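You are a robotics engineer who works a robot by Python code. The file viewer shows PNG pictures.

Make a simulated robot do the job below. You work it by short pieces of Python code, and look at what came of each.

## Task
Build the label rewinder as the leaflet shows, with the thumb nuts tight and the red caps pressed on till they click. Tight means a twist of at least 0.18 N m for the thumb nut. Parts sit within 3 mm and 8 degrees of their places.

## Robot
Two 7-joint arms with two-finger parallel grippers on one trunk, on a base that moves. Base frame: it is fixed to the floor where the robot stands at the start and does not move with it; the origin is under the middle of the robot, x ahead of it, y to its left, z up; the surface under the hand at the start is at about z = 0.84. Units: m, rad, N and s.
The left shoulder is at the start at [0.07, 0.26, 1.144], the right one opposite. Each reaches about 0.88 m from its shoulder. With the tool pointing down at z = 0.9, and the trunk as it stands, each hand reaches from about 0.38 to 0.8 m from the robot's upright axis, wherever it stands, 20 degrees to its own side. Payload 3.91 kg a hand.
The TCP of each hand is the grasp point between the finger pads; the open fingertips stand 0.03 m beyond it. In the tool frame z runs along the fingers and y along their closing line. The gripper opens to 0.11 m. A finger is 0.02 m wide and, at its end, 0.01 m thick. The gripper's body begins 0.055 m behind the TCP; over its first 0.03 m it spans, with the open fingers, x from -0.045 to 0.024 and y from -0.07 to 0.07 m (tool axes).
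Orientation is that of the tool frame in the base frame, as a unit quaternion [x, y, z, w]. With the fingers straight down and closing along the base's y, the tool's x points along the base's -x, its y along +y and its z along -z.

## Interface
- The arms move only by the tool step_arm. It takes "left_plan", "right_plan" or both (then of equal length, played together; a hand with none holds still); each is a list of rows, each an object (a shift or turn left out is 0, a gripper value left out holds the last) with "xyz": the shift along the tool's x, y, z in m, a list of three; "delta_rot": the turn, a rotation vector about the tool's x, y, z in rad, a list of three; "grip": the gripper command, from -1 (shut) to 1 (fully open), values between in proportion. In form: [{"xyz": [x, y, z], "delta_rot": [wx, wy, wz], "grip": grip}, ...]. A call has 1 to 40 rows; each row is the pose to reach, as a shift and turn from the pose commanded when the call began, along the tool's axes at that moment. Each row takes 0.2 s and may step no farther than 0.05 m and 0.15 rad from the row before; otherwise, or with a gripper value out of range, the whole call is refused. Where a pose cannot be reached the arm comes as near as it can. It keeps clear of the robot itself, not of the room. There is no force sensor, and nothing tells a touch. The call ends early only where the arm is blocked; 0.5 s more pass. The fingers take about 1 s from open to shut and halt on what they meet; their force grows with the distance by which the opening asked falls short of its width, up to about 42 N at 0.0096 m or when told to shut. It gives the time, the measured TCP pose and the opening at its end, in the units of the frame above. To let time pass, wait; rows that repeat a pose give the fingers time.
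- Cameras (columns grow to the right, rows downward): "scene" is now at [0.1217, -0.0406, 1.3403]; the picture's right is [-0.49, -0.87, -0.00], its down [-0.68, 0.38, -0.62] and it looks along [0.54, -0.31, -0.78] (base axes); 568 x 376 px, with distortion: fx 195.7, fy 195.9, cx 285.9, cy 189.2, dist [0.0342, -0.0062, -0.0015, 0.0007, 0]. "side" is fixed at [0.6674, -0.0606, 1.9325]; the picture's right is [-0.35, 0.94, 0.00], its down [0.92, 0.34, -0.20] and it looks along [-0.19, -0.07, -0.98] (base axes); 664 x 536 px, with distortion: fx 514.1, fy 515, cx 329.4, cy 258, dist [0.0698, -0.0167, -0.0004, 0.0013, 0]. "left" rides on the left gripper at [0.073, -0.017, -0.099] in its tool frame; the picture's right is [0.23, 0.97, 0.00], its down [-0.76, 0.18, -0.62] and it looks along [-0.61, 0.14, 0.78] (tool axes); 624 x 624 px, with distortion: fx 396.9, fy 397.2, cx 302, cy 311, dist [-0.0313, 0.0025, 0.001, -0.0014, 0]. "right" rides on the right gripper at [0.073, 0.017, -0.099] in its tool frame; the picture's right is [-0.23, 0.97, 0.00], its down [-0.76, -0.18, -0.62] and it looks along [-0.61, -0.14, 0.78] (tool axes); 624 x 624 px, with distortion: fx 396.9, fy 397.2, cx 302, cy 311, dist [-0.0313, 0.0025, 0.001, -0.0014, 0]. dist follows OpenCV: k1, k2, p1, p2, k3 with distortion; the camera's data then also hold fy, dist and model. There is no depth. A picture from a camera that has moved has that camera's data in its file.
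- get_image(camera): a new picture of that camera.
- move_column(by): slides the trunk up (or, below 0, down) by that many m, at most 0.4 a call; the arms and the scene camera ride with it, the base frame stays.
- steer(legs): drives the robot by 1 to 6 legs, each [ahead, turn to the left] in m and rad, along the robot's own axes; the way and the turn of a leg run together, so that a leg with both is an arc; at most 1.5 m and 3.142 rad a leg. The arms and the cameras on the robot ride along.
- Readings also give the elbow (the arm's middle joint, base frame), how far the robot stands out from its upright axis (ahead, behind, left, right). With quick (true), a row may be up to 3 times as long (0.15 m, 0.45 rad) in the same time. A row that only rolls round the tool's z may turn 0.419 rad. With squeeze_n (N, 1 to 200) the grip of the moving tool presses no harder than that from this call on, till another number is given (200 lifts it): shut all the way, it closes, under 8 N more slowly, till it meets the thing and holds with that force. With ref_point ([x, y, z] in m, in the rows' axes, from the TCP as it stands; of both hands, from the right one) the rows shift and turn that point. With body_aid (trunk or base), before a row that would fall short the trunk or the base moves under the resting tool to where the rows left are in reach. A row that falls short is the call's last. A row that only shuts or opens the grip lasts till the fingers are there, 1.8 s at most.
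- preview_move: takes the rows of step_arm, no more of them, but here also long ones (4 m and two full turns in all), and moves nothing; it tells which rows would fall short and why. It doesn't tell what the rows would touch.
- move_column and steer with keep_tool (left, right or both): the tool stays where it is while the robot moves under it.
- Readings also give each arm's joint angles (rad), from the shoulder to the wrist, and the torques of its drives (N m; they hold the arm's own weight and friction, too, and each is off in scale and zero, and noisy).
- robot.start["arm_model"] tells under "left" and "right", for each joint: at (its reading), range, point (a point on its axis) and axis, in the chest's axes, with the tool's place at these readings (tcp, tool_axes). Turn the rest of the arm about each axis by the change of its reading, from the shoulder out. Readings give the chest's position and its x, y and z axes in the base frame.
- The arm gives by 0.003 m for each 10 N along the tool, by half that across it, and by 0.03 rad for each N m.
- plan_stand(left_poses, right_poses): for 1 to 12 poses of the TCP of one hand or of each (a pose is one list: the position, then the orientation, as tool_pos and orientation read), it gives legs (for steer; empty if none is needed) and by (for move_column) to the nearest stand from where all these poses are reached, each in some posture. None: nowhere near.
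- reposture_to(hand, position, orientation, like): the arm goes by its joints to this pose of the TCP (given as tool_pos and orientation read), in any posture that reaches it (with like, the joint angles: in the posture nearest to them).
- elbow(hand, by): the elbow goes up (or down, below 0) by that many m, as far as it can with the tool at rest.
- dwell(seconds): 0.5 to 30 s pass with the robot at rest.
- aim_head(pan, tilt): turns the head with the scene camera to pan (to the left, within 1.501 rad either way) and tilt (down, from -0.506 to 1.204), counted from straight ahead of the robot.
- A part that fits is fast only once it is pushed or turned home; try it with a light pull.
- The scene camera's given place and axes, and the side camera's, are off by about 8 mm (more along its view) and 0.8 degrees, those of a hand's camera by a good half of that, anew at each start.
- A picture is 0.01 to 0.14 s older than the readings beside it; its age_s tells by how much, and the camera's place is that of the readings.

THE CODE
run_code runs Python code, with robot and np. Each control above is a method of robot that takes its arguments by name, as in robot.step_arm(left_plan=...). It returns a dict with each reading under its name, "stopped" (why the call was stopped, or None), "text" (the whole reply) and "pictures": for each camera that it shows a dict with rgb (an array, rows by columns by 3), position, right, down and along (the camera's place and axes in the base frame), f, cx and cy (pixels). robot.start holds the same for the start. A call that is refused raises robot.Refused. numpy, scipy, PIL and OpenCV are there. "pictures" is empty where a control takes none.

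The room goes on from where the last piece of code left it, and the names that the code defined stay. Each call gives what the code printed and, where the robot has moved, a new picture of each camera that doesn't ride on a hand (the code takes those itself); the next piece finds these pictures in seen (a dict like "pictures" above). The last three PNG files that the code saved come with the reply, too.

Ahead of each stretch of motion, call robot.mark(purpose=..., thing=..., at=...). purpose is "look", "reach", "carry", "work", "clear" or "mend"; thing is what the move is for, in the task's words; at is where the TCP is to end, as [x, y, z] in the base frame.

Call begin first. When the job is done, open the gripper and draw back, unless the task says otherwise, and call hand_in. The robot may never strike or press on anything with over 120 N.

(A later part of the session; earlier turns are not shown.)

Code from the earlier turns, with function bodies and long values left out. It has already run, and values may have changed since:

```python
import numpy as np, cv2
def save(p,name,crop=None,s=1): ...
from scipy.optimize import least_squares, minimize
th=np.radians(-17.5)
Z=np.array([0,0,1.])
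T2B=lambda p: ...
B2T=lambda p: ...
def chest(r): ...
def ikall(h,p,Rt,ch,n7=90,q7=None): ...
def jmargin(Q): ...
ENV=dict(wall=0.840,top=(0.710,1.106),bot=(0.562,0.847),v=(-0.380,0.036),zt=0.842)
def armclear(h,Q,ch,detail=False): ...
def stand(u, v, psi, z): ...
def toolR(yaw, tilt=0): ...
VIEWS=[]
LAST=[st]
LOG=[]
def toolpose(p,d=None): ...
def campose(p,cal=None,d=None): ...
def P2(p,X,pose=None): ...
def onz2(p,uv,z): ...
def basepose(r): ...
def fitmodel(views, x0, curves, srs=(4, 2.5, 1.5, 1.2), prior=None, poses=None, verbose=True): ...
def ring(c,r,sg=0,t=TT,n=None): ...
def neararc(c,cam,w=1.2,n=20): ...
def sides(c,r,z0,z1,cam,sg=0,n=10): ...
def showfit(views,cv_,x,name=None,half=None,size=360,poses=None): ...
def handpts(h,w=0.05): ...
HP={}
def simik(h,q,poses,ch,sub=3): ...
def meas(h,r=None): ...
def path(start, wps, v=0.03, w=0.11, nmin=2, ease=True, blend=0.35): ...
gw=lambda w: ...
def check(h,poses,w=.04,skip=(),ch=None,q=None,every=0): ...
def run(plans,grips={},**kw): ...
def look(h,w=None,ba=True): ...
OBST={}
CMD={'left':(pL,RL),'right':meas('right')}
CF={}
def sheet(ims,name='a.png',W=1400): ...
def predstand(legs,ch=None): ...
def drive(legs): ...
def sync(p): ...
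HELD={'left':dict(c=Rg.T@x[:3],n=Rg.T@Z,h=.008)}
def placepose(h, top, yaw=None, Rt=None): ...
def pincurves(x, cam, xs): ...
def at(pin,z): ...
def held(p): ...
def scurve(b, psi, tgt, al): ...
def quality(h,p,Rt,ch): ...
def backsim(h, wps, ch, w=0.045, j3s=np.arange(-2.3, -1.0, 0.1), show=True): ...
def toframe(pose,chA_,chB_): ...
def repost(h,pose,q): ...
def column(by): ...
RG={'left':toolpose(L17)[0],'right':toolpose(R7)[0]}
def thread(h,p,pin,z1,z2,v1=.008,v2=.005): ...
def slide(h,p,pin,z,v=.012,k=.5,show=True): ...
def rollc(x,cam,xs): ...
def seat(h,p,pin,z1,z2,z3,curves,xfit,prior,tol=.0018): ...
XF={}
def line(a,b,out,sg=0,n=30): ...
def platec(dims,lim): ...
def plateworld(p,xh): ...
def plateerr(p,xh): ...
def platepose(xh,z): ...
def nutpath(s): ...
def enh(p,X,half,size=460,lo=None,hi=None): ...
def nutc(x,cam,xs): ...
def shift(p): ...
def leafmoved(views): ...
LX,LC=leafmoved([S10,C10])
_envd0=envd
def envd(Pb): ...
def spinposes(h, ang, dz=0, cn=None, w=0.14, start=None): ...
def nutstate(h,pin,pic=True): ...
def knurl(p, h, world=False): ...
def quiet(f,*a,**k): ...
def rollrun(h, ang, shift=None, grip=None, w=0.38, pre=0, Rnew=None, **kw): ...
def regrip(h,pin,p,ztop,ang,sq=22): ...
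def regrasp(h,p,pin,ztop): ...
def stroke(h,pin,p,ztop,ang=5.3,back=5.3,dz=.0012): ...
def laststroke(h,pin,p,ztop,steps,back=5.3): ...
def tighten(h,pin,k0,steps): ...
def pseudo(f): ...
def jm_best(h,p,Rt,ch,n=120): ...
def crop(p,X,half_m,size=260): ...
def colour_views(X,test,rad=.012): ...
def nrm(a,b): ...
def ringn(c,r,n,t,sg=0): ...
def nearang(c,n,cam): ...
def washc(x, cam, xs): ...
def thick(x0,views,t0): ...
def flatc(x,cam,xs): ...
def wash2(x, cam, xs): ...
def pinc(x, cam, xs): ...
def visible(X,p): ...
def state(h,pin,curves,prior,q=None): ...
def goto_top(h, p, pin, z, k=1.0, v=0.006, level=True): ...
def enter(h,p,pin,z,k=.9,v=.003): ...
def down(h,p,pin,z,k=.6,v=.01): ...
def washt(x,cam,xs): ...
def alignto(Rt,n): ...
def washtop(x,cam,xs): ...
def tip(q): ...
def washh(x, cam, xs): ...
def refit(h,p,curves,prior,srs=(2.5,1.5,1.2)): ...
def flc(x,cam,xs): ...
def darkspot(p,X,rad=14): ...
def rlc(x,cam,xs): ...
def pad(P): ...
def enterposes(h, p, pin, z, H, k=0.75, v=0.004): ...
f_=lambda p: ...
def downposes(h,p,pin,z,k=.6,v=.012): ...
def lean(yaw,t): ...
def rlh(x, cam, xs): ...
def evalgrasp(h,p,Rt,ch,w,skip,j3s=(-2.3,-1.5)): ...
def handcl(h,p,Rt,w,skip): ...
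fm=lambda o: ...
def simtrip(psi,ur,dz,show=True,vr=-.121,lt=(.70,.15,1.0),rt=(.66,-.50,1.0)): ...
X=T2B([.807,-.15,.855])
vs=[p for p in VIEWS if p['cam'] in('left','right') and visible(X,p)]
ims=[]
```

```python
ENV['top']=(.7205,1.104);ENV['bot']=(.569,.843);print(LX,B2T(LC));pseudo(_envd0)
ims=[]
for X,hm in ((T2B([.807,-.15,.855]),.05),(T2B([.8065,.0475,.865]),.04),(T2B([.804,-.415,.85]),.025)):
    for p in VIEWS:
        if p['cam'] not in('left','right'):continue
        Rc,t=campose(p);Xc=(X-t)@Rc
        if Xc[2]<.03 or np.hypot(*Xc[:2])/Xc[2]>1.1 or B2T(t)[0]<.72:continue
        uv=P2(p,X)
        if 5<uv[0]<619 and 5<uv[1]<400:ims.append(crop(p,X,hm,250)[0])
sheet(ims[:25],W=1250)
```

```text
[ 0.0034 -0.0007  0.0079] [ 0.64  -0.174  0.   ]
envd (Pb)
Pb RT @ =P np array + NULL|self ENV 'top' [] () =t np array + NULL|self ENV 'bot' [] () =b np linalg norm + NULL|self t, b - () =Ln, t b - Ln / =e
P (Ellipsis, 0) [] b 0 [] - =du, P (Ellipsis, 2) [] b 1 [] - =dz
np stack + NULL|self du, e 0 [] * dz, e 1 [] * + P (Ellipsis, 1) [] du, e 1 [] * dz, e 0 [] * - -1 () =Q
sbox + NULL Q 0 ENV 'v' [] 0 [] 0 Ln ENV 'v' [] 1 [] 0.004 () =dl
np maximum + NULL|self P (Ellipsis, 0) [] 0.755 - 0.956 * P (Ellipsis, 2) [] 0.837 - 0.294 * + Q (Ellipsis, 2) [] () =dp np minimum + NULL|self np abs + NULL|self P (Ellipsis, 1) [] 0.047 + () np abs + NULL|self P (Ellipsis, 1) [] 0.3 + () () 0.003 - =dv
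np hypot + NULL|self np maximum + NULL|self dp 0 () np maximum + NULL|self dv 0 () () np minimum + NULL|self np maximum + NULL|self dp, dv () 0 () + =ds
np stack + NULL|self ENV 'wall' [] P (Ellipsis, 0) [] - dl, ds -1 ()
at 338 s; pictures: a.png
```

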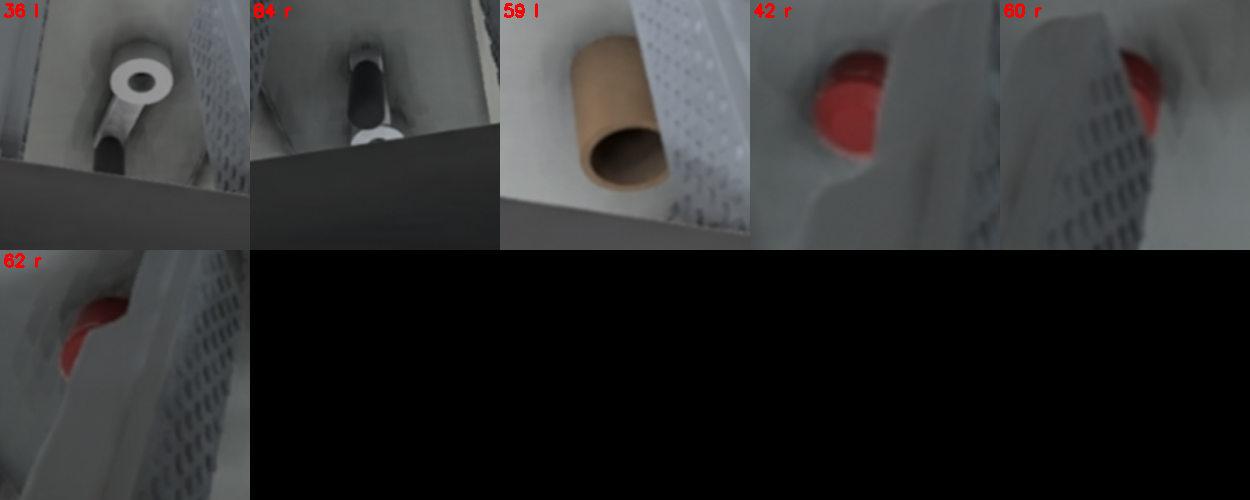

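```python
def crc(x,cam,xs):
    c=x[:3];return [ring(c,x[3],-1),ring(c,x[4],1),ring(np.array([x[0],x[1],.839]),x[3],0,neararc(xs,cam,.6))]
x=np.r_[CF['crank']['X'][:2],.850,.012,.0053]
X0=onz2(VIEWS[36],darkspot(VIEWS[36],CF['crank']['X'],9),.850);print(B2T(X0))
for i in range(2):x=fitmodel([VIEWS[36],VIEWS[84]],x,crc,srs=(3,2,1.2),prior=[.004,.004,.004,.001,.0002])
XCR=x;print(B2T(x[:3]),x[3:]);save(showfit([VIEWS[36],VIEWS[84]],crc,x,size=400),'a.png')
def simtrip(psi,ur,dz,show=True,vr=-.121,lt=(.62,.15,1.0),rt=(.60,-.49,1.0)):
    ch0=chest(LAST[0]);ch1=stand(ur,vr,psi,ch0[1][2]+dz);out={}
    M=ch0[0]@ch1[0].T;back=lambda p,Rt:(M@(p-ch1[1])+ch0[1],M@Rt)
    for h,tp,yw in (('left',lt,-90),('right',rt,90)):
        tr=(T2B(tp),toolR(yw));pre=back(*tr);p0,R0_=CMD[h]
        ps=path(CMD[h],([(p0+Z*.075,R0_,.035)] if h=='left' else [])+[pre],v=.045);Q=simik(h,np.array(LAST[0][h+'_joint angles']),ps,ch0)
        if h=='left':w=[(T2B([.765,.125,.97]),toolR(yw)),(T2B([.789,.0475,.925]),toolR(yw),.02),(T2B([.791,.0475,.878]),toolR(yw),.015)]
        else:w=[(T2B([.785,-.475,.96]),toolR(yw)),(T2B([.789,-.36,.935]),toolR(yw),.03),(T2B([.789,-.132,.92]),toolR(yw),.03),(T2B([.791,-.132,.876]),toolR(yw),.015)]
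        p2=path(tr,w,v=.035)
        print('  pre',B2T(pre[0]).round(3),Q[-1,:7].round(2),'jm %.2f'%jmargin(Q[:,:7]).min(),end='\n   ');check(h,p2,.04,skip=('core','crank','crankh'),ch=ch1,q=Q[-1,:7])
        out[h]=(ps,p2)
    return out
for psi,dz in ((4,-.09),(6,-.07),(6,-.09),(6,-.11),(8,-.09)):
    print(psi,dz);simtrip(psi,.19,dz)
```

```text
[ 0.8088 -0.1303  0.85  ]
   n 116 / 232 rms 0.21 sd [0.04 0.13 0.16 0.05 0.04]
   n 116 / 232 rms 0.21 sd [0.04 0.13 0.16 0.05 0.04]
[ 0.8092 -0.1321  0.8488] [0.0119 0.0051]
4 -0.09
  pre [ 0.455 -0.01   1.09 ] [ 1.62  0.62 -1.93  2.04 -1.26 -0.11  1.33] jm 0.21
   left 15 rows; ikerr 0.1 jm 0.21(j5) hand [10. 31. 64.] arm [ 13.  17.  92. 152.  63. 133.] {'or1': 90, 'or1h': 91} low 0.8480 q [ 1.38  0.05 -2.05  0.88 -1.07  0.15  0.85]
  pre [ 0.217 -0.604  1.09 ] [ 1.66  1.1  -1.99  2.18 -1.27 -0.16  1.12] jm 0.20
   right 22 rows; ikerr 0.1 jm 0.21(j5) hand [10. 24. 19.] arm [ 12.  14.  64.  79.  61. 118.] {'red2': 58, 'red1': 202} low 0.8460 q [ 1.34 -0.12 -2.01  0.73 -1.12  0.14  1.  ]
6 -0.07
  pre [ 0.458 -0.027  1.07 ] [ 1.58  0.56 -1.94  1.97 -1.23 -0.13  1.28] jm 0.23
   left 15 rows; ikerr 0.1 jm 0.24(j5) hand [10. 31. 64.] arm [ 13.  13.  88. 147.  63. 122.] {'or1': 90, 'or1h': 91} low 0.8480 q [ 1.33 -0.05 -2.1   0.7  -1.04  0.22  0.78]
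  pre [ 0.2   -0.613  1.07 ] [ 1.61  1.15 -2.01  2.18 -1.23 -0.21  1.09] jm 0.24
   right 22 rows; ikerr 0.1 jm 0.25(j5) hand [10. 24. 19.] arm [ 10.  15.  64.  77.  61. 119.] {'red2': 58, 'red1': 202} low 0.8460 q [ 1.31 -0.07 -2.01  0.75 -1.1   0.11  1.01]
6 -0.09
  pre [ 0.458 -0.027  1.09 ] [ 1.62  0.57 -1.92  2.   -1.26 -0.09  1.31] jm 0.21
   left 15 rows; ikerr 0.1 jm 0.22(j5) hand [10. 31. 64.] arm [ 13.  14.  89. 148.  63. 127.] {'or1': 90, 'or1h': 91} low 0.8480 q [ 1.38 -0.02 -2.08  0.79 -1.07  0.2   0.81]
  pre [ 0.2   -0.613  1.09 ] [ 1.67  1.16 -2.    2.21 -1.27 -0.17  1.12] jm 0.19
   right 22 rows; ikerr 0.1 jm 0.21(j5) hand [10. 24. 19.] arm [ 11.  15.  59.  68.  61. 124.] {'red2': 58, 'red1': 202} low 0.8460 q [ 1.35 -0.05 -1.99  0.83 -1.12  0.1   1.05]
6 -0.11
  pre [ 0.458 -0.027  1.11 ] [ 1.66  0.58 -1.91  2.03 -1.28 -0.05  1.33] jm 0.19
   left 15 rows; ikerr 0.1 jm 0.19(j5) hand [10. 31. 64.] arm [ 13.  14.  89. 149.  63. 131.] {'or1': 90, 'or1h': 91} low 0.8480 q [ 1.42  0.   -2.06  0.86 -1.09  0.19  0.84]
  pre [ 0.2   -0.613  1.11 ] [ 1.72  1.17 -1.98  2.24 -1.32 -0.12  1.15] jm 0.15
   right 22 rows; ikerr 0.0 jm 0.16(j5) hand [10. 24. 19.] arm [ 12.  16.  55.  60.  61. 128.] {'red2': 58, 'red1': 202} low 0.8460 q [ 1.39 -0.02 -1.97  0.9  -1.15  0.1   1.08]
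8 -0.09
  pre [ 0.461 -0.044  1.09 ] [ 1.62  0.52 -1.92  1.97 -1.26 -0.08  1.28] jm 0.21
   left 15 rows; ikerr 0.1 jm 0.22(j5) hand [10. 31. 64.] arm [ 13.  11.  85. 145.  63. 121.] {'or1': 90, 'or1h': 91} low 0.8480 q [ 1.37 -0.1  -2.11  0.69 -1.07  0.25  0.77]
  pre [ 0.182 -0.621  1.09 ] [ 1.67  1.22 -2.    2.24 -1.28 -0.18  1.13] jm 0.19
   right 22 rows; ikerr 0.0 jm 0.20(j5) hand [10. 24. 19.] arm [ 10.  16.  57.  58.  61. 130.] {'red2': 58, 'red1': 202} low 0.8460 q [ 1.36  0.02 -1.97  0.91 -1.12  0.07  1.09]
at 338 s; pictures: a.png
```

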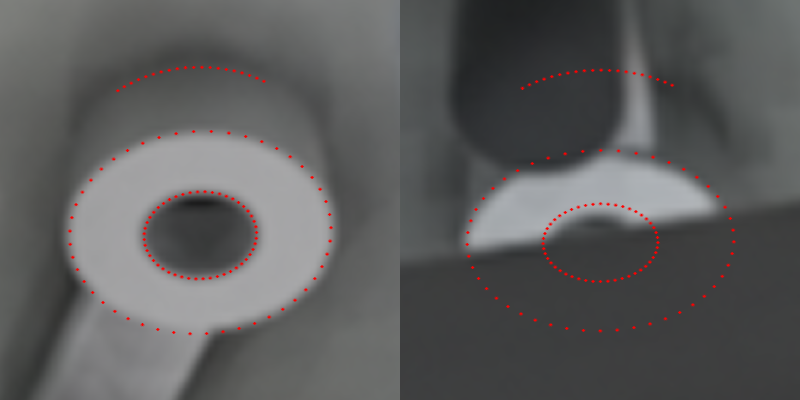

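```python
ch0=chest(LAST[0]);b,psi0=basepose(LAST[0]);print(b,np.degrees(psi0))
def solvelegs(ur,vr,psi):
    def f(x):
        c=predstand([[0,x[0]],[x[1],x[2]]]);return np.r_[B2T(c[1])[:2]-[ur,vr],(np.arctan2(c[0][1,0],c[0][0,0])-th-np.radians(psi))*.3]
    x=least_squares(f,[0,.1,0]).x;return [[0,x[0]],[x[1],x[2]]]
legs=solvelegs(.19,-.122,5.5);print(legs)
o=simtrip(5.5,.19,-.085,vr=-.122)
pl,pr=o['left'][0],o['right'][0]
check('left',pl,.072,skip=());check('right',pr,.04)
robot.mark(purpose='clear',thing='label roll',at=pl[-1][0].tolist())
run({'left':[CMD['left']]},{'left':gw(.072)})
L65=look('left');x=fitmodel([L65],np.r_[at('L',.898),.0291,.0153,.0124],rlc,srs=(3,1.5,1.2),prior=[.002,.002,.003,.00005,.00005,.00005]);print('roll top',B2T(x[:3]))
r=run(pad({'left':pl,'right':pr}))
robot.mark(purpose='reach',thing='cardboard core',at=T2B([.791,.0475,.878]).tolist())
r=drive(legs)
```

```text
[-0.0419 -0.1168] -16.039102196718122
[[0, np.float64(0.13919368271351354)], [np.float64(0.23251369793408708), np.float64(0.23673456854275746)]]
  pre [ 0.458 -0.022  1.085] [ 1.61  0.58 -1.93  2.01 -1.25 -0.11  1.3 ] jm 0.21
   left 15 rows; ikerr 0.1 jm 0.22(j5) hand [10. 31. 64.] arm [ 13.  15.  90. 149.  63. 128.] {'or1': 90, 'or1h': 91} low 0.8480 q [ 1.37 -0.01 -2.08  0.8  -1.06  0.19  0.81]
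  pre [ 0.204 -0.61   1.085] [ 1.65  1.14 -2.    2.2  -1.26 -0.18  1.12] jm 0.21
   right 22 rows; ikerr 0.1 jm 0.22(j5) hand [10. 24. 19.] arm [ 11.  15.  62.  73.  61. 121.] {'red2': 58, 'red1': 202} low 0.8460 q [ 1.34 -0.07 -2.    0.78 -1.12  0.11  1.03]
left 8 rows; ikerr 0.0 jm 0.21(j5) hand [339. 152. 159.] arm [332. 250. 266. 317.  88. 182.] {'rollL': 5, 'flL': 24} low 0.8820 q [ 1.61  0.58 -1.93  2.01 -1.25 -0.11  1.3 ]
right 7 rows; ikerr 0.1 jm 0.21(j5) hand [444. 251. 294.] arm [433. 333. 365. 566. 192. 181.] {'red1': 153, 'flR': 217} low 0.9765 q [ 1.65  1.14 -2.    2.2  -1.26 -0.18  1.12]
left at [0.3763 0.0251 0.9006] err [-1.2 -0.  -0.7] [ 0.  0. -2.] w 0.0722 q [ 1.11  0.78 -1.99  1.92 -0.72 -0.46  1.11] cz 1.425
view 173 feats 7 [-0.2  0.1 -0.4 -0.3 -0.1  0.4]
   n 112 / 136 rms 0.14 sd [0.03 0.16 0.14 0.04 0.03 0.03]
roll top [0.3769 0.0201 0.898 ]
left at [ 0.4603 -0.0229  1.0857] err [ 2.5 -1.2  0.9] [ 4. -4.  1.] w 0.0722 q [ 1.6   0.59 -1.92  1.99 -1.25 -0.1   1.28] cz 1.427
right at [ 0.2019 -0.6081  1.0851] err [-2.3  1.5  0.2] [-2. -1.  1.] w 0.0363 q [ 1.61  1.14 -1.96  2.2  -1.28 -0.19  1.13] cz 1.427
None [ 0.1901 -0.1235] 5.4 {'left': array([0.6, 2.4, 2.3]), 'right': array([-3.4,  0.9,  1. ])}
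at 344 s; pictures: scene, side
```

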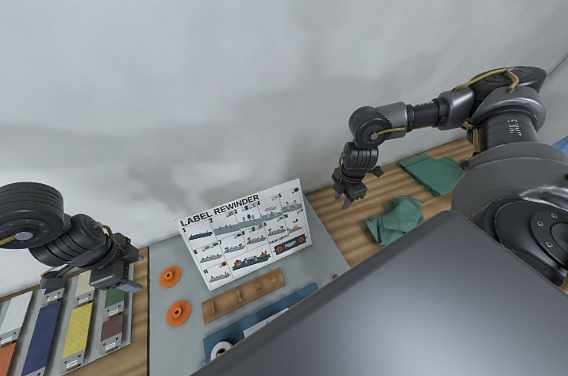

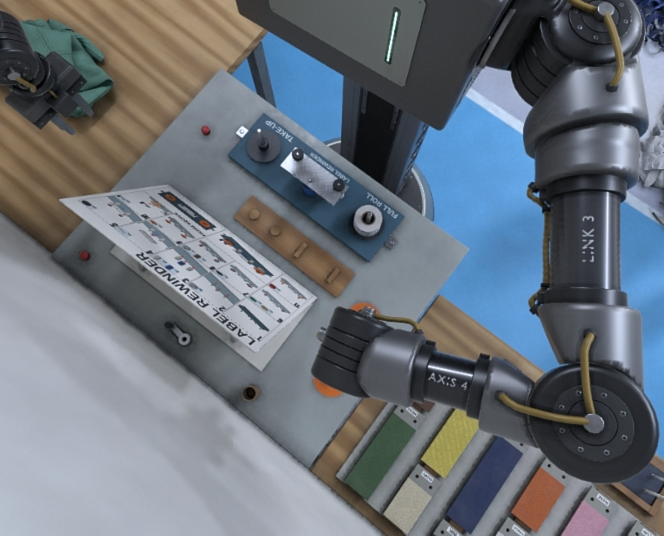

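```python
L66=look('left');R50=look('right')
column(-.088)
for k in CMD:CMD[k]=meas(k)
P={'left':path(CMD['left'],[(T2B([.755,.13,.975]),toolR(-90)),(T2B([.782,.095,.95]),toolR(-90),.025)],v=.035),
   'right':path(CMD['right'],[(T2B([.755,-.485,.97]),toolR(90)),(T2B([.783,-.455,.95]),toolR(90),.025)],v=.035)}
check('left',P['left'],.078);check('right',P['right'],.036)
r=run(pad(P),{'left':gw(.072),'right':gw(.036)})
L67=look('left');R51=look('right');sheet([L66['rgb'][:430],L67['rgb'][:430],R50['rgb'][:430],R51['rgb'][:430]],W=1250)
```

```text
view 174 feats 11 [ 0.3 -0.1 -0.1  0.1  0.5 -0.5]
view 175 feats 12 [ 0.2 -0.  -0.   0.3 -0.   0.4]
None [0.145, -0.1744, 1.3408]
left 8 rows; ikerr 0.0 jm 0.23(j5) hand [ 16.  45. 110.] arm [ 22.  56. 135. 179. 135. 150.] {'core': 48, 'or1': 84} low 0.9200 q [ 1.51  0.2  -1.99  1.12 -1.15  0.13  0.87]
right 9 rows; ikerr 0.1 jm 0.19(j5) hand [ 18.  54. 121.] arm [ 17.  63. 146. 179. 135. 193.] {'red2': 68, 'red1': 200} low 0.9200 q [ 1.51  0.73 -1.94  1.38 -1.16  0.03  0.77]
left at [0.7821 0.0942 0.9496] err [ 0.1 -0.8 -0.4] [-0. -3.  3.] w 0.0722 q [ 1.5   0.2  -1.96  1.11 -1.17  0.11  0.85] cz 1.3413
right at [ 0.7835 -0.455   0.9486] err [ 0.5  0.  -1.4] [-2.  3.  6.] w 0.0363 q [ 1.49  0.73 -1.92  1.37 -1.17  0.02  0.76] cz 1.3413
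view 176 feats 0 [0. 0. 0. 0. 0. 0.]
view 177 feats 0 [0. 0. 0. 0. 0. 0.]
at 348 s; pictures: scene, side, a.png
```

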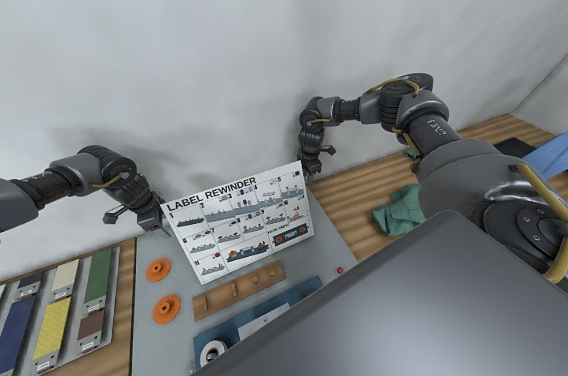

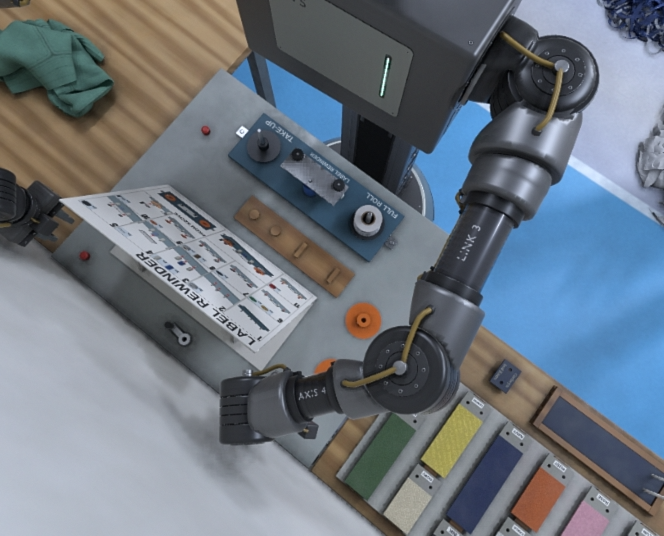

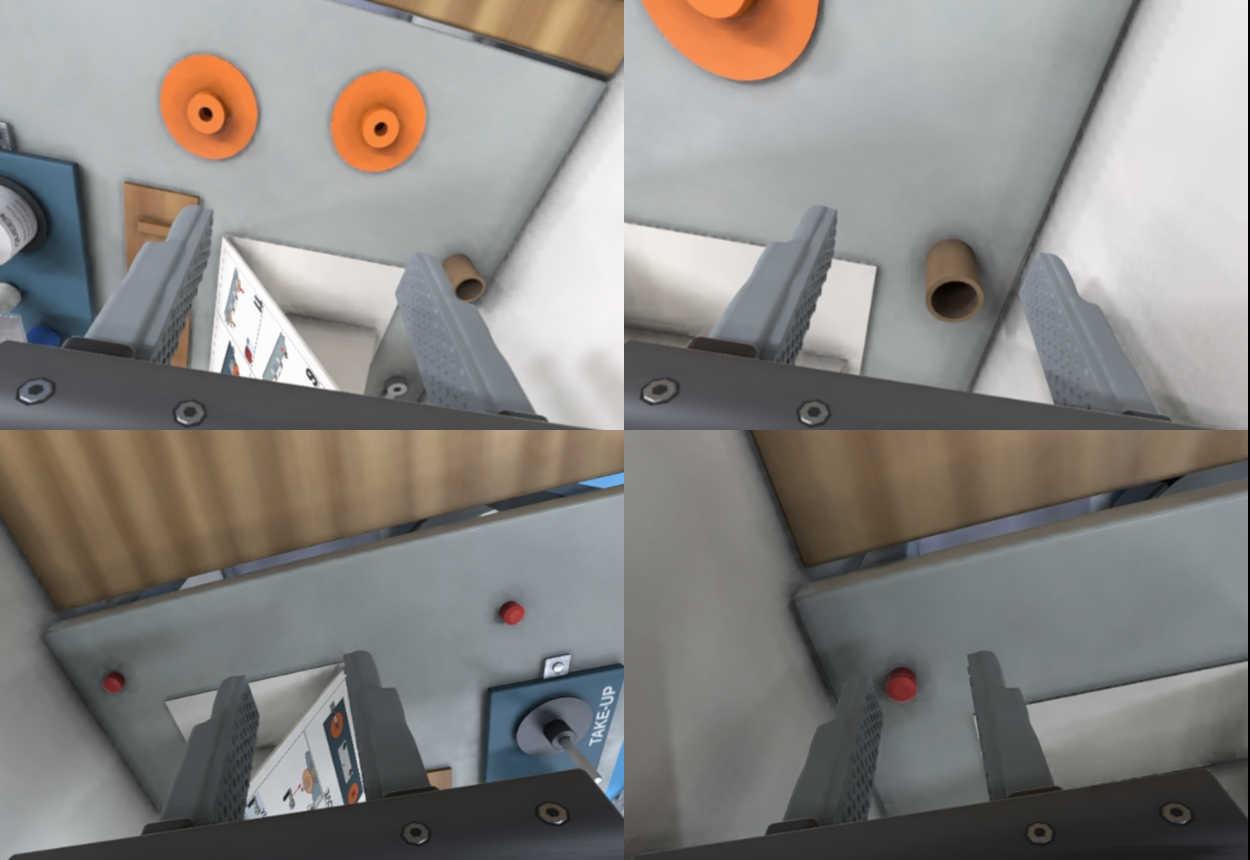

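```python
def coc(x,cam,xs):
    c=x[:3];return [ring(c,x[3],0,neararc(xs,cam,1.3)+np.pi),ring(c,x[4],1,neararc(xs,cam,2.0,30)),ring(np.array([x[0],x[1],.839]),x[3],0,neararc(xs,cam,1.0))]+sides(c,x[3],.843,x[2]-.003,cam)
XC=fitmodel([L67],np.r_[T2B([.8065,.0475,.879]),.0154,.0124],coc,prior=[.004,.004,.0003,.0001,.0001]);print(B2T(XC[:3]),XC[3:]);im=showfit([L67],coc,XC,size=300)
print('foot corner',B2T(onz2(L67,(878-624,265),.843)),B2T(onz2(L67,(861-624,370),.843)),'right end',B2T(onz2(R50,(165,701-430),.843)))
cu,cv=B2T(XC[:3])[:2]
P={'left':path(CMD['left'],[(T2B([.789,cv+.006,.93]),toolR(-90),.02),(T2B([.79,cv,.918]),toolR(-90),.012)],v=.03),
   'right':path(CMD['right'],[(T2B([.788,-.36,.937]),toolR(90),.03),(T2B([.789,-.2,.925]),toolR(90),.03),(T2B([.79,-.1325,.908]),toolR(90),.02)],v=.03)}
Ql=check('left',P['left'],.076,every=2);Qr=check('right',P['right'],.036,every=2)
check('right',P['right'][-4:],.074,q=Qr[-5]);check('left',path(P['left'][-1],[(T2B([.791,cv,.878]),toolR(-90),.012)]),.076,q=Ql[-1]);check('right',path(P['right'][-1],[(T2B([.791,-.1325,.875]),toolR(90),.012)]),.074,q=Qr[-1]);save(im,'a.png')
```

```text
n 87 / 90 rms 0.13 sd [0.03 0.08 0.15 0.05 0.04]
[0.805  0.0476 0.8792] [0.0154 0.0124]
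foot corner [0.7623 0.0375 0.843 ] [ 0.7635 -0.0559  0.843 ] right end [ 0.7668 -0.3837  0.843 ]
left 6 rows; ikerr 0.1 jm 0.29(j5) hand [ 9. 34. 71.] arm [ 14.  22. 103. 174. 103. 136.] {'core': 11, 'or1': 84} low 0.8880 q [ 1.43  0.05 -1.99  0.93 -1.14  0.13  0.85]
    [0.783 0.089 0.947] [ 1.49  0.19 -1.96  1.1  -1.17  0.11  0.86] [ 16.  42. 105.] [ 21.  51. 133.]
    [0.787 0.064 0.934] [ 1.47  0.11 -1.97  1.02 -1.16  0.12  0.86] [12. 34. 85.] [ 17.  38. 115.]
    [0.79  0.049 0.921] [ 1.44  0.06 -1.99  0.95 -1.14  0.13  0.85] [ 9. 36. 73.] [ 15.  23. 104.]
    [0.79  0.048 0.918] [ 1.43  0.05 -1.99  0.93 -1.14  0.13  0.85] [ 9. 38. 71.] [ 14.  22. 103.]
right 15 rows; ikerr 0.1 jm 0.25(j5) hand [11. 22. 20.] arm [  9.  14.  64.  73.  93. 127.] {'crankh': 6, 'crank': 28} low 0.8780 q [ 1.38 -0.03 -1.9   0.88 -1.2   0.05  1.04]
    [ 0.784 -0.444  0.949] [ 1.49  0.71 -1.91  1.39 -1.17  0.01  0.78] [ 18.  45. 111.] [ 16.  54. 144.]
    [ 0.786 -0.395  0.942] [ 1.47  0.62 -1.9   1.38 -1.18 -0.01  0.87] [15. 22. 72.] [ 12.  25. 110.]
    [ 0.788 -0.341  0.936] [ 1.45  0.5  -1.88  1.35 -1.19 -0.02  0.95] [13. 25. 27.] [ 9. 15. 79.]
    [ 0.788 -0.287  0.932] [ 1.44  0.39 -1.87  1.29 -1.2  -0.03  1.01] [13. 27. 20.] [ 9. 16. 64.]
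    [ 0.789 -0.232  0.927] [ 1.42  0.26 -1.86  1.2  -1.21 -0.02  1.06] [13. 30. 46.] [10. 16. 68.]
    [ 0.789 -0.186  0.921] [ 1.41  0.13 -1.87  1.09 -1.21  0.    1.07] [12. 33. 55.] [11. 14. 67.]
    [ 0.79  -0.15   0.912] [ 1.39  0.03 -1.89  0.96 -1.2   0.03  1.06] [12. 39. 73.] [12. 16. 65.]
    [ 0.79  -0.133  0.908] [ 1.38 -0.03 -1.9   0.88 -1.2   0.05  1.04] [11. 41. 62.] [13. 15. 66.]
right 4 rows; ikerr 0.1 jm 0.26(j5) hand [10. 36. 62.] arm [ 11.  15.  64.  73.  93. 127.] {'crankh': 19, 'crank': 29} low 0.8780 q [ 1.38 -0.03 -1.9   0.88 -1.2   0.05  1.04]
left 6 rows; ikerr 0.0 jm 0.33(j5) hand [ 8. 39. 64.] arm [ 13.  17.  92. 149.  63. 128.] {'core': 7, 'or1': 81} low 0.8480 q [ 1.36  0.   -2.04  0.8  -1.08  0.16  0.79]
right 5 rows; ikerr 0.0 jm 0.27(j5) hand [ 9. 43. 57.] arm [ 13.  15.  60.  71.  60. 120.] {'crank': 7, 'crankh': 28} low 0.8450 q [ 1.32 -0.07 -1.94  0.76 -1.14  0.07  0.99]
at 348 s; pictures: a.png
```

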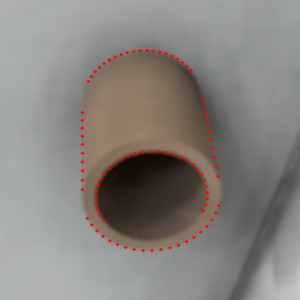

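```python
P['right']=path(CMD['right'],[(T2B([.787,-.36,.938]),toolR(90),.03),(T2B([.788,-.19,.929]),toolR(90),.03),(T2B([.789,-.1325,.915]),toolR(90),.02)],v=.03)
P['left']=path(CMD['left'],[(T2B([.788,cv+.006,.93]),toolR(-90),.015),(T2B([.789,cv,.918]),toolR(-90),.01)],v=.03)
gr=[gw(.036) if B2T(p)[1]<-.265 else gw(.072) for p,_ in P['right']];print(np.round(gr,2))
r=run(pad(P),{'left':gw(.076),'right':gr})
L68=look('left');R52=look('right')
XC2=fitmodel([L68],XC,coc,prior=[.004,.004,.0003,.0001,.0001]);print('core',B2T(XC2[:3]))
crc=lambda x,cam,xs:[ring(x[:3],x[3],-1),ring(x[:3],x[4],1)]
XR2=fitmodel([R52],XCR,crc,prior=[.004,.004,.002,.00003,.0002]);print('crank',B2T(XR2[:3]),XR2[3:])
sheet([L68['rgb'][:430],R52['rgb'][:430],showfit([L68],coc,XC2,size=300),showfit([R52],crc,XR2,size=300)],W=1250)
```

```text
[-0.35 -0.35 -0.35 -0.35 -0.35 -0.35 -0.35  0.31  0.31  0.31  0.31  0.31  0.31  0.31]
left at [0.7896 0.0486 0.9175] err [ 0.6  1.  -0.5] [0. 0. 1.] w 0.0765 q [ 1.44  0.06 -2.    0.96 -1.13  0.14  0.86] cz 1.3389
right at [ 0.7883 -0.1331  0.9141] err [-0.7 -0.6 -0.9] [-3.  0. -0.] w 0.0715 q [ 1.4  -0.02 -1.91  0.92 -1.2   0.06  1.07] cz 1.3389
view 178 feats 0 [0. 0. 0. 0. 0. 0.]
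view 179 feats 0 [0. 0. 0. 0. 0. 0.]
   n 89 / 90 rms 0.12 sd [0.03 0.07 0.15 0.04 0.03]
core [0.8058 0.0486 0.8791]
   n 96 / 96 rms 0.15 sd [0.19 0.19 0.52 0.03 0.03]
crank [ 0.8082 -0.1324  0.8535] [0.0119 0.0052]
at 351 s; pictures: scene, side, a.png
```

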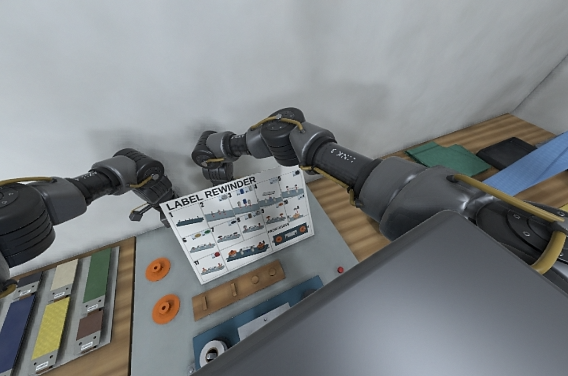

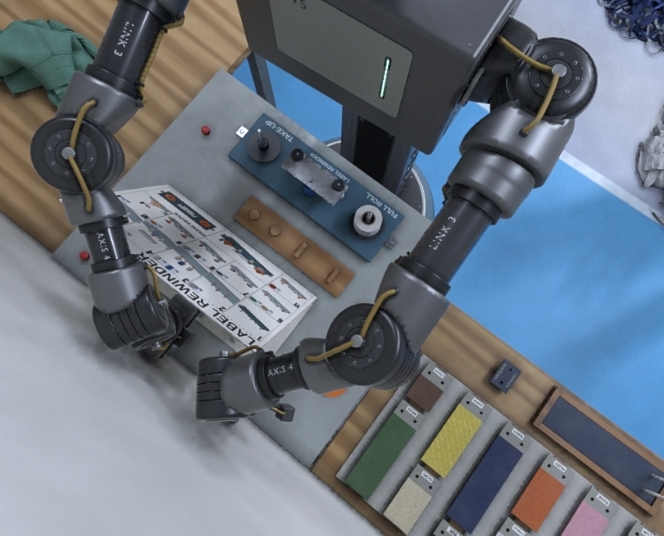

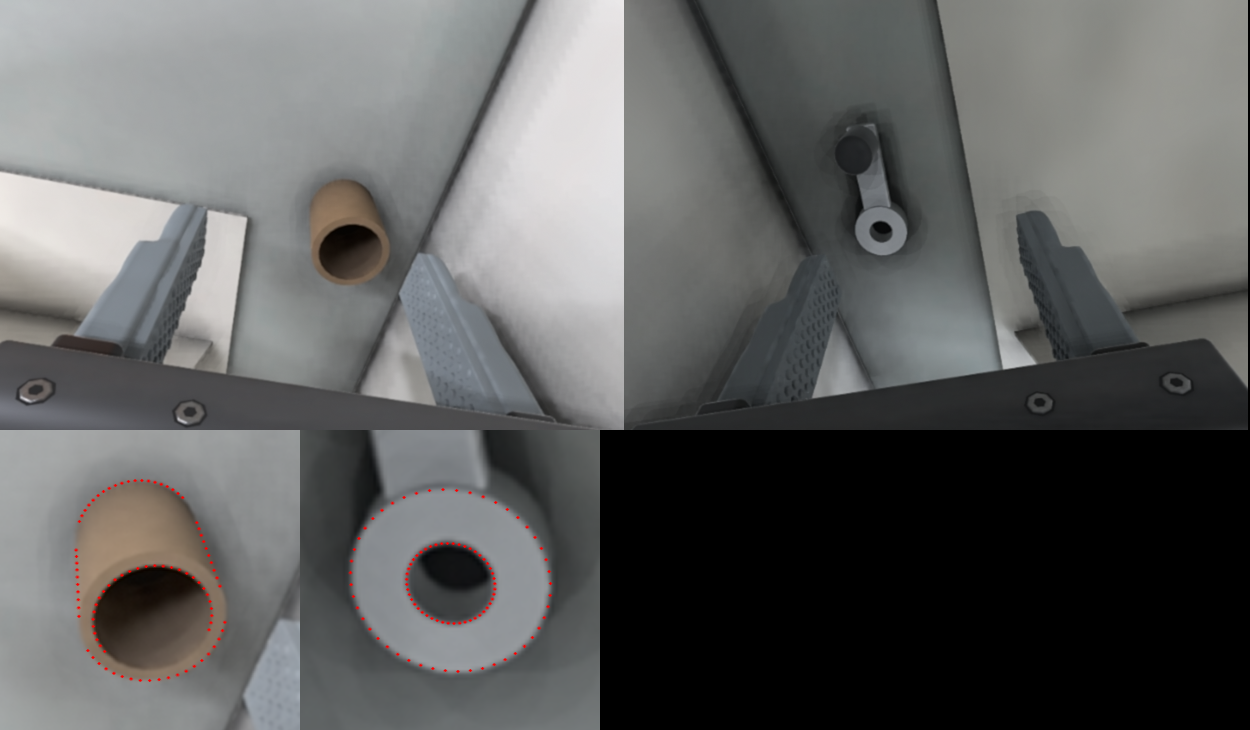

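```python
def crt(x,cam,xs):
    n=nrm(x[3]*100,x[4]*100);t=np.linspace(0,6.28,48,endpoint=False);return [ringn(x[:3],x[5],n,t,-1),ringn(x[:3],x[6],n,t,1)]
v84={k:v for k,v in VIEWS[84].items()}
for vs in ([VIEWS[36]],[R52],[VIEWS[36],R52],[VIEWS[36],R52,L66]):
    x=np.r_[XCR[:2],.851,0,0,.012,.0053]
    for i in range(3):x=quiet(fitmodel,vs,x,crt,srs=(4,2,1.2),prior=[.004,.004,.004,.002,.002,.00002 if len(vs)==1 else .001,.0003])
    print([p['id'] for p in vs],B2T(x[:3]),x[3:5]*100,x[5:])
XCT=x
g=lambda im:np.clip((im.astype(float)/255)**.7*330-30,0,255).astype(np.uint8)
sheet([g(crop(p,T2B([.805,-.15,.853]),.045,560)[0]) for p in (VIEWS[36],R52,VIEWS[84])]+[showfit([VIEWS[36],R52],crt,x,size=280)],W=1130)
```

```text
[36] [ 0.8087 -0.1304  0.8509] [-0.0045 -0.0668] [0.012  0.0052]
[179] [ 0.8088 -0.1314  0.8511] [-0.006  -0.0367] [0.012  0.0053]
[36, 179] [ 0.8089 -0.131   0.8502] [-0.0059 -0.0618] [0.012  0.0053]
[36, 179, 174] [ 0.8089 -0.131   0.8502] [-0.0059 -0.0618] [0.012  0.0053]
at 351 s; pictures: a.png
```

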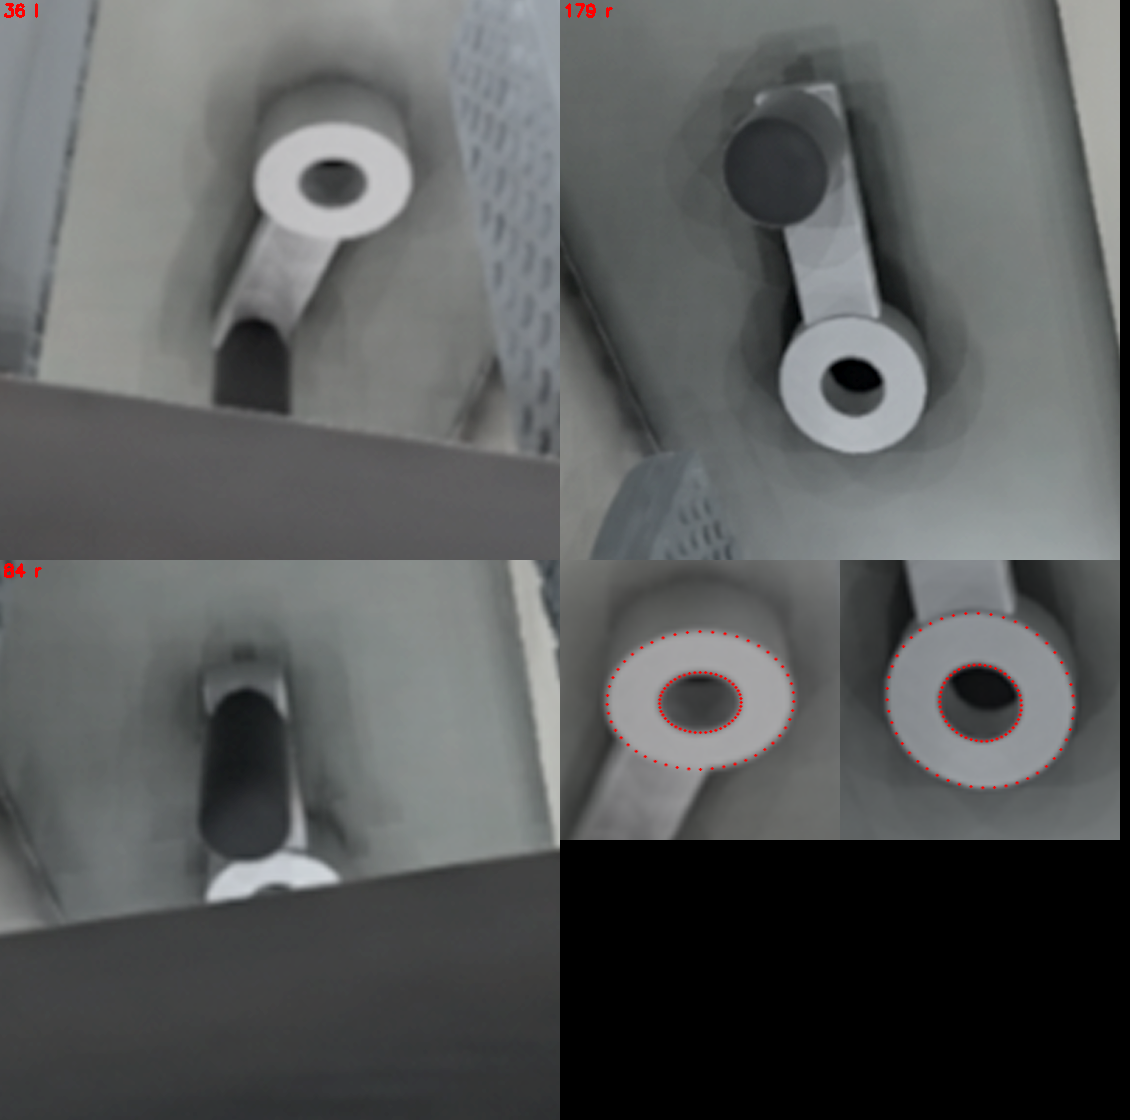

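```python
for p in (L68,R52):sync(p)
cu,cv=B2T(XC2[:3])[:2]
P={'left':path(CMD['left'],[(T2B([.7905,cv,.879]),toolR(-90),.012)]),'right':path(CMD['right'],[(T2B([.791,-.1333,.8758]),toolR(90),.012)])}
r=run(pad(P));L69=look('left');R53=look('right')
x=quiet(fitmodel,[L69],XC2,coc,prior=[.004,.004,.002,.00003,.00003]);Rt,t=toolpose(L69);print('core in tool',((x[:3]-t)@Rt*1000).round(1))
x=quiet(fitmodel,[R53],XCT,crt,srs=(5,2,1.2),prior=[.004,.004,.004,.00003,.00003,.00002,.0002]);Rt,t=toolpose(R53);print('hub in tool',((x[:3]-t)@Rt*1000).round(1),((XCT[:3]-t)@Rt*1000).round(1),r['right_joint torques'],LOG[-2][1]['right_joint torques'])
sheet([L69['rgb'][:430],R53['rgb'][:430]],W=1250)
```

```text
left at [0.7923 0.0481 0.8801] err [ 1.8 -0.5  1.1] [ 2.  1. -2.] w 0.0765 q [ 1.37  0.01 -2.04  0.82 -1.08  0.16  0.81] cz 1.3389
right at [ 0.7921 -0.1332  0.8779] err [1.1 0.1 2.1] [-3.  0. -2.] w 0.0715 q [ 1.33 -0.07 -1.95  0.77 -1.15  0.09  1.  ] cz 1.3389
view 180 feats 0 [0. 0. 0. 0. 0. 0.]
view 181 feats 0 [0. 0. 0. 0. 0. 0.]
core in tool [-0.3 15.4  0.7]
hub in tool [ -1.7 -17.1  27.5] [ -2.  -17.   27.6] [28.67, -0.44, 5.31, 0.46, 0.35, -0.25, -0.02] [29.56, 0.1, 6.38, 0.24, 0.41, -0.06, -0.07]
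at 352 s; pictures: scene, side, a.png
```

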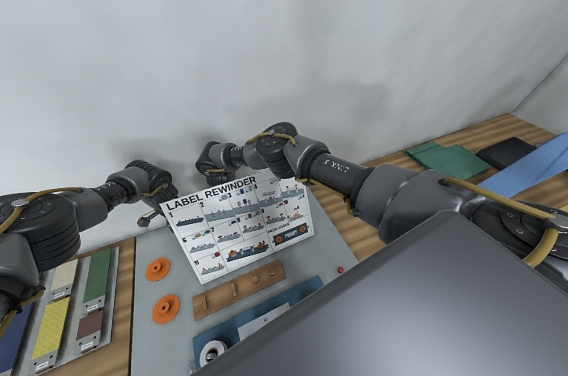

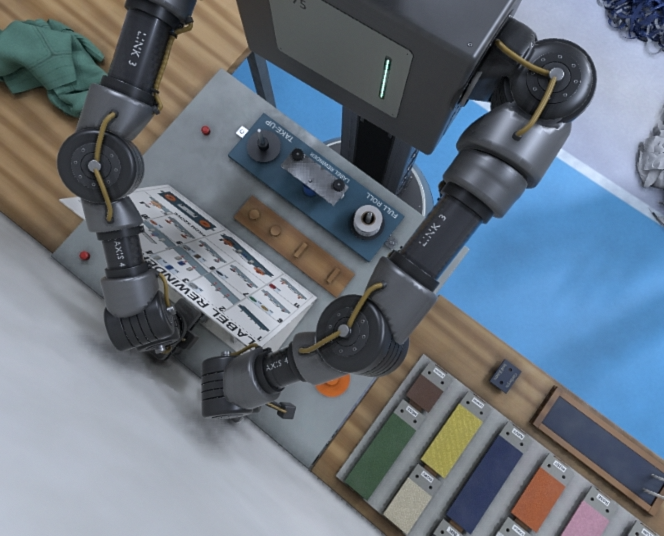

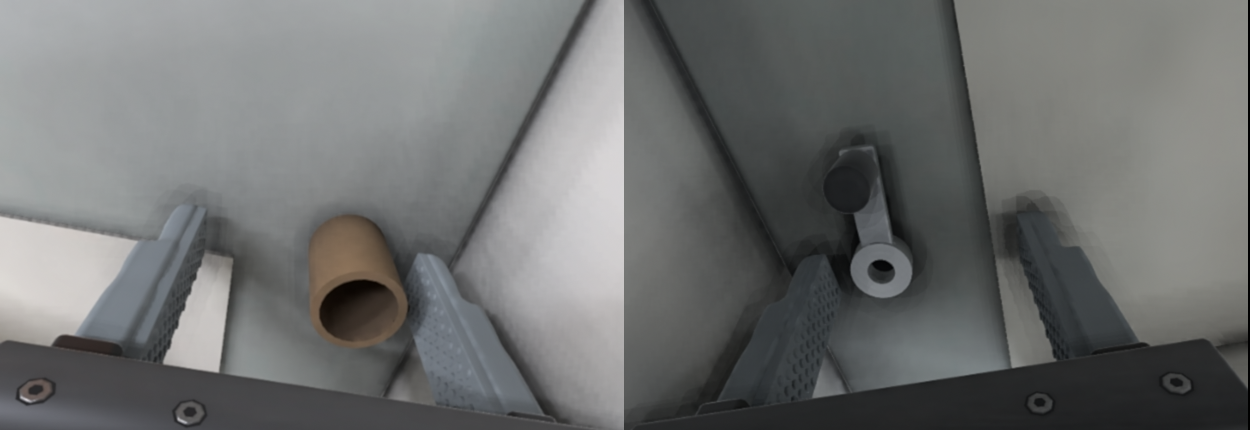

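```python
h='right';p0,R0_=CMD[h];r=run({h:[(p0-Z*.0028,R0_)]});R54=look(h)
x=quiet(fitmodel,[R54],XCT,crt,srs=(5,2,1.2),prior=[.004,.004,.004,.00003,.00003,.00002,.0002]);Rt,t=toolpose(R54);dz_=((x[:3]-t)@Rt)[2];print('hub in tool',((x[:3]-t)@Rt*1000).round(1),((XCT[:3]-t)@Rt*1000).round(1),r['right_joint torques'])
if .0236<dz_<.0265:
    n=6;gl=[gw(w) for w in np.linspace(.066,.033,n)]+[-1];gr=[gw(w) for w in np.linspace(.06,.026,n)]+[-1]
    r=run({k:[CMD[k]]*(n+1) for k in CMD},{'left':gl,'right':gr},squeeze_n=25)
    L70=look('left',ba=False);R55=look('right',ba=False);sheet([L70['rgb'][:430],R55['rgb'][:430]],W=1250)
```

```text
right at [ 0.7923 -0.1347  0.8748] err [ 1.3 -1.4  1.8] [-2. -1. -0.] w 0.0715 q [ 1.32 -0.08 -1.96  0.76 -1.14  0.09  0.99] cz 1.3389
view 182 feats 0 [0. 0. 0. 0. 0. 0.]
hub in tool [ -2.  -17.   24.4] [ -3.  -16.4  24.4] [28.44, -0.74, 5.52, -0.13, 0.43, -0.16, -0.04]
left at [0.7927 0.0484 0.88  ] err [ 2.2 -0.1  1. ] [ 2.  1. -2.] w 0.0284 q [ 1.37  0.01 -2.05  0.81 -1.08  0.16  0.8 ] cz 1.3389
right at [ 0.7916 -0.1341  0.8741] err [ 0.6 -0.8  1.1] [ 6. -5.  1.] w 0.0228 q [ 1.32 -0.06 -1.95  0.78 -1.13  0.07  1.  ] cz 1.3389
at 356 s; pictures: scene, side, a.png
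```

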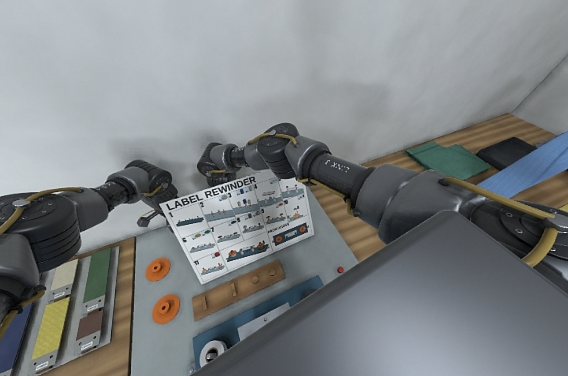

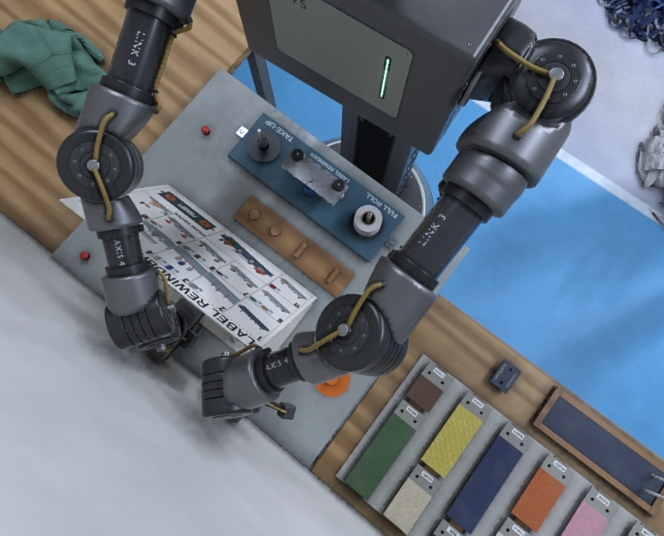

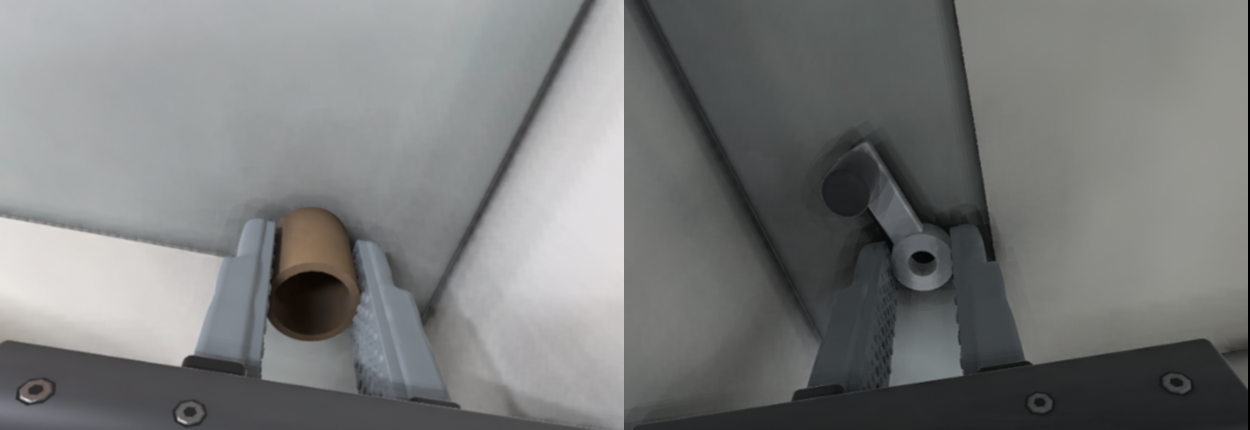

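```python
def coh(x,cam,xs):
    n=nrm(x[3]*100,x[4]*100);a=nearang(xs[:3],nrm(xs[3]*100,xs[4]*100),cam);s=np.linspace(-1,1,24)
    return [ringn(x[:3],x[6],n,a+s*1.7,1),ringn(x[:3]-n*.04,x[5],n,a+s*.9,0),ringn(x[:3],x[5],n,a+np.pi+s*.8,0)]
PCO=[.003,.003,.001,.0002,.0002,.00005,.00005];PCR=[.004,.004,.002,.001,.001,.00001,.0002]
h='left';Rt,t=toolpose(L70);RG[h]=Rt;XF[h]=np.r_[0,0,.879-t[2],0,0,.0154,.0124];HELD[h]=dict(c=Rt.T@XF[h][:3],n=Rt.T@Z);i1=refit(h,L70,coh,PCO,srs=(4,2,1.2))
def crh(x,cam,xs):
    n=nrm(x[3]*100,x[4]*100);a=nearang(xs[:3],nrm(xs[3]*100,xs[4]*100),cam);s=np.linspace(-1,1,20)
    return [ringn(x[:3],x[6],n,np.linspace(0,6.28,40,endpoint=False),1),ringn(x[:3],x[5],n,a+s*1.1,0),ringn(x[:3],x[5],n,a+np.pi+s*1.1,0)]
h='right';Rt,t=toolpose(R55);RG[h]=Rt;X0=onz2(R55,(298,262),t[2]-.0244);XF[h]=np.r_[X0-t,0,-.0005,.012,.0053];HELD[h]=dict(c=Rt.T@XF[h][:3],n=Rt.T@Z);i2=refit(h,R55,crh,PCR,srs=(4,2,1.2))
for n_ in('core','crank','crankh'):OBST.pop(n_)
P={'left':path(CMD['left'],[(T2B([.789,.05,.915]),toolR(-90),.015),(T2B([.778,.105,.945]),toolR(-90),.02),(T2B([.72,.145,.955]),toolR(-90),.025),(T2B([.62,.15,.955]),toolR(-90),.025)],v=.03),
   'right':path(CMD['right'],[(T2B([.789,-.136,.91]),toolR(90),.015),(T2B([.788,-.2,.927]),toolR(90),.03),(T2B([.787,-.36,.938]),toolR(90),.035),(T2B([.783,-.46,.95]),toolR(90),.035),(T2B([.73,-.495,.955]),toolR(90)),(T2B([.60,-.495,.955]),toolR(90))],v=.04)}
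check('left',P['left'],.03);check('right',P['right'],.024)
sheet([i1,i2],W=620)
```

```text
in hand [-0.6  0.3  0.8] [ 0.002  0.    -1.   ] change [-0.6  0.3 -0.2]
in hand [ 0.3 -0.1 24.1] [ 0.05  -0.032 -0.998] change [-0.4 -0.1 -0.3]
left 15 rows; ikerr 0.1 jm 0.25(j5) hand [11. 37. 66.] arm [ 14.  21.  94. 155.  70. 131.] {'or1h': 67, 'or2h': 76} low 0.8546 q [ 1.51  0.58 -1.94  1.94 -1.21 -0.19  1.25]
right 19 rows; ikerr 0.1 jm 0.25(j5) hand [11. 22. 22.] arm [ 10.  14.  59.  70.  64. 122.] {'red2': 57, 'red1': 180} low 0.8489 q [ 1.49  1.13 -1.95  2.11 -1.19 -0.26  1.03]
at 356 s; pictures: a.png
```

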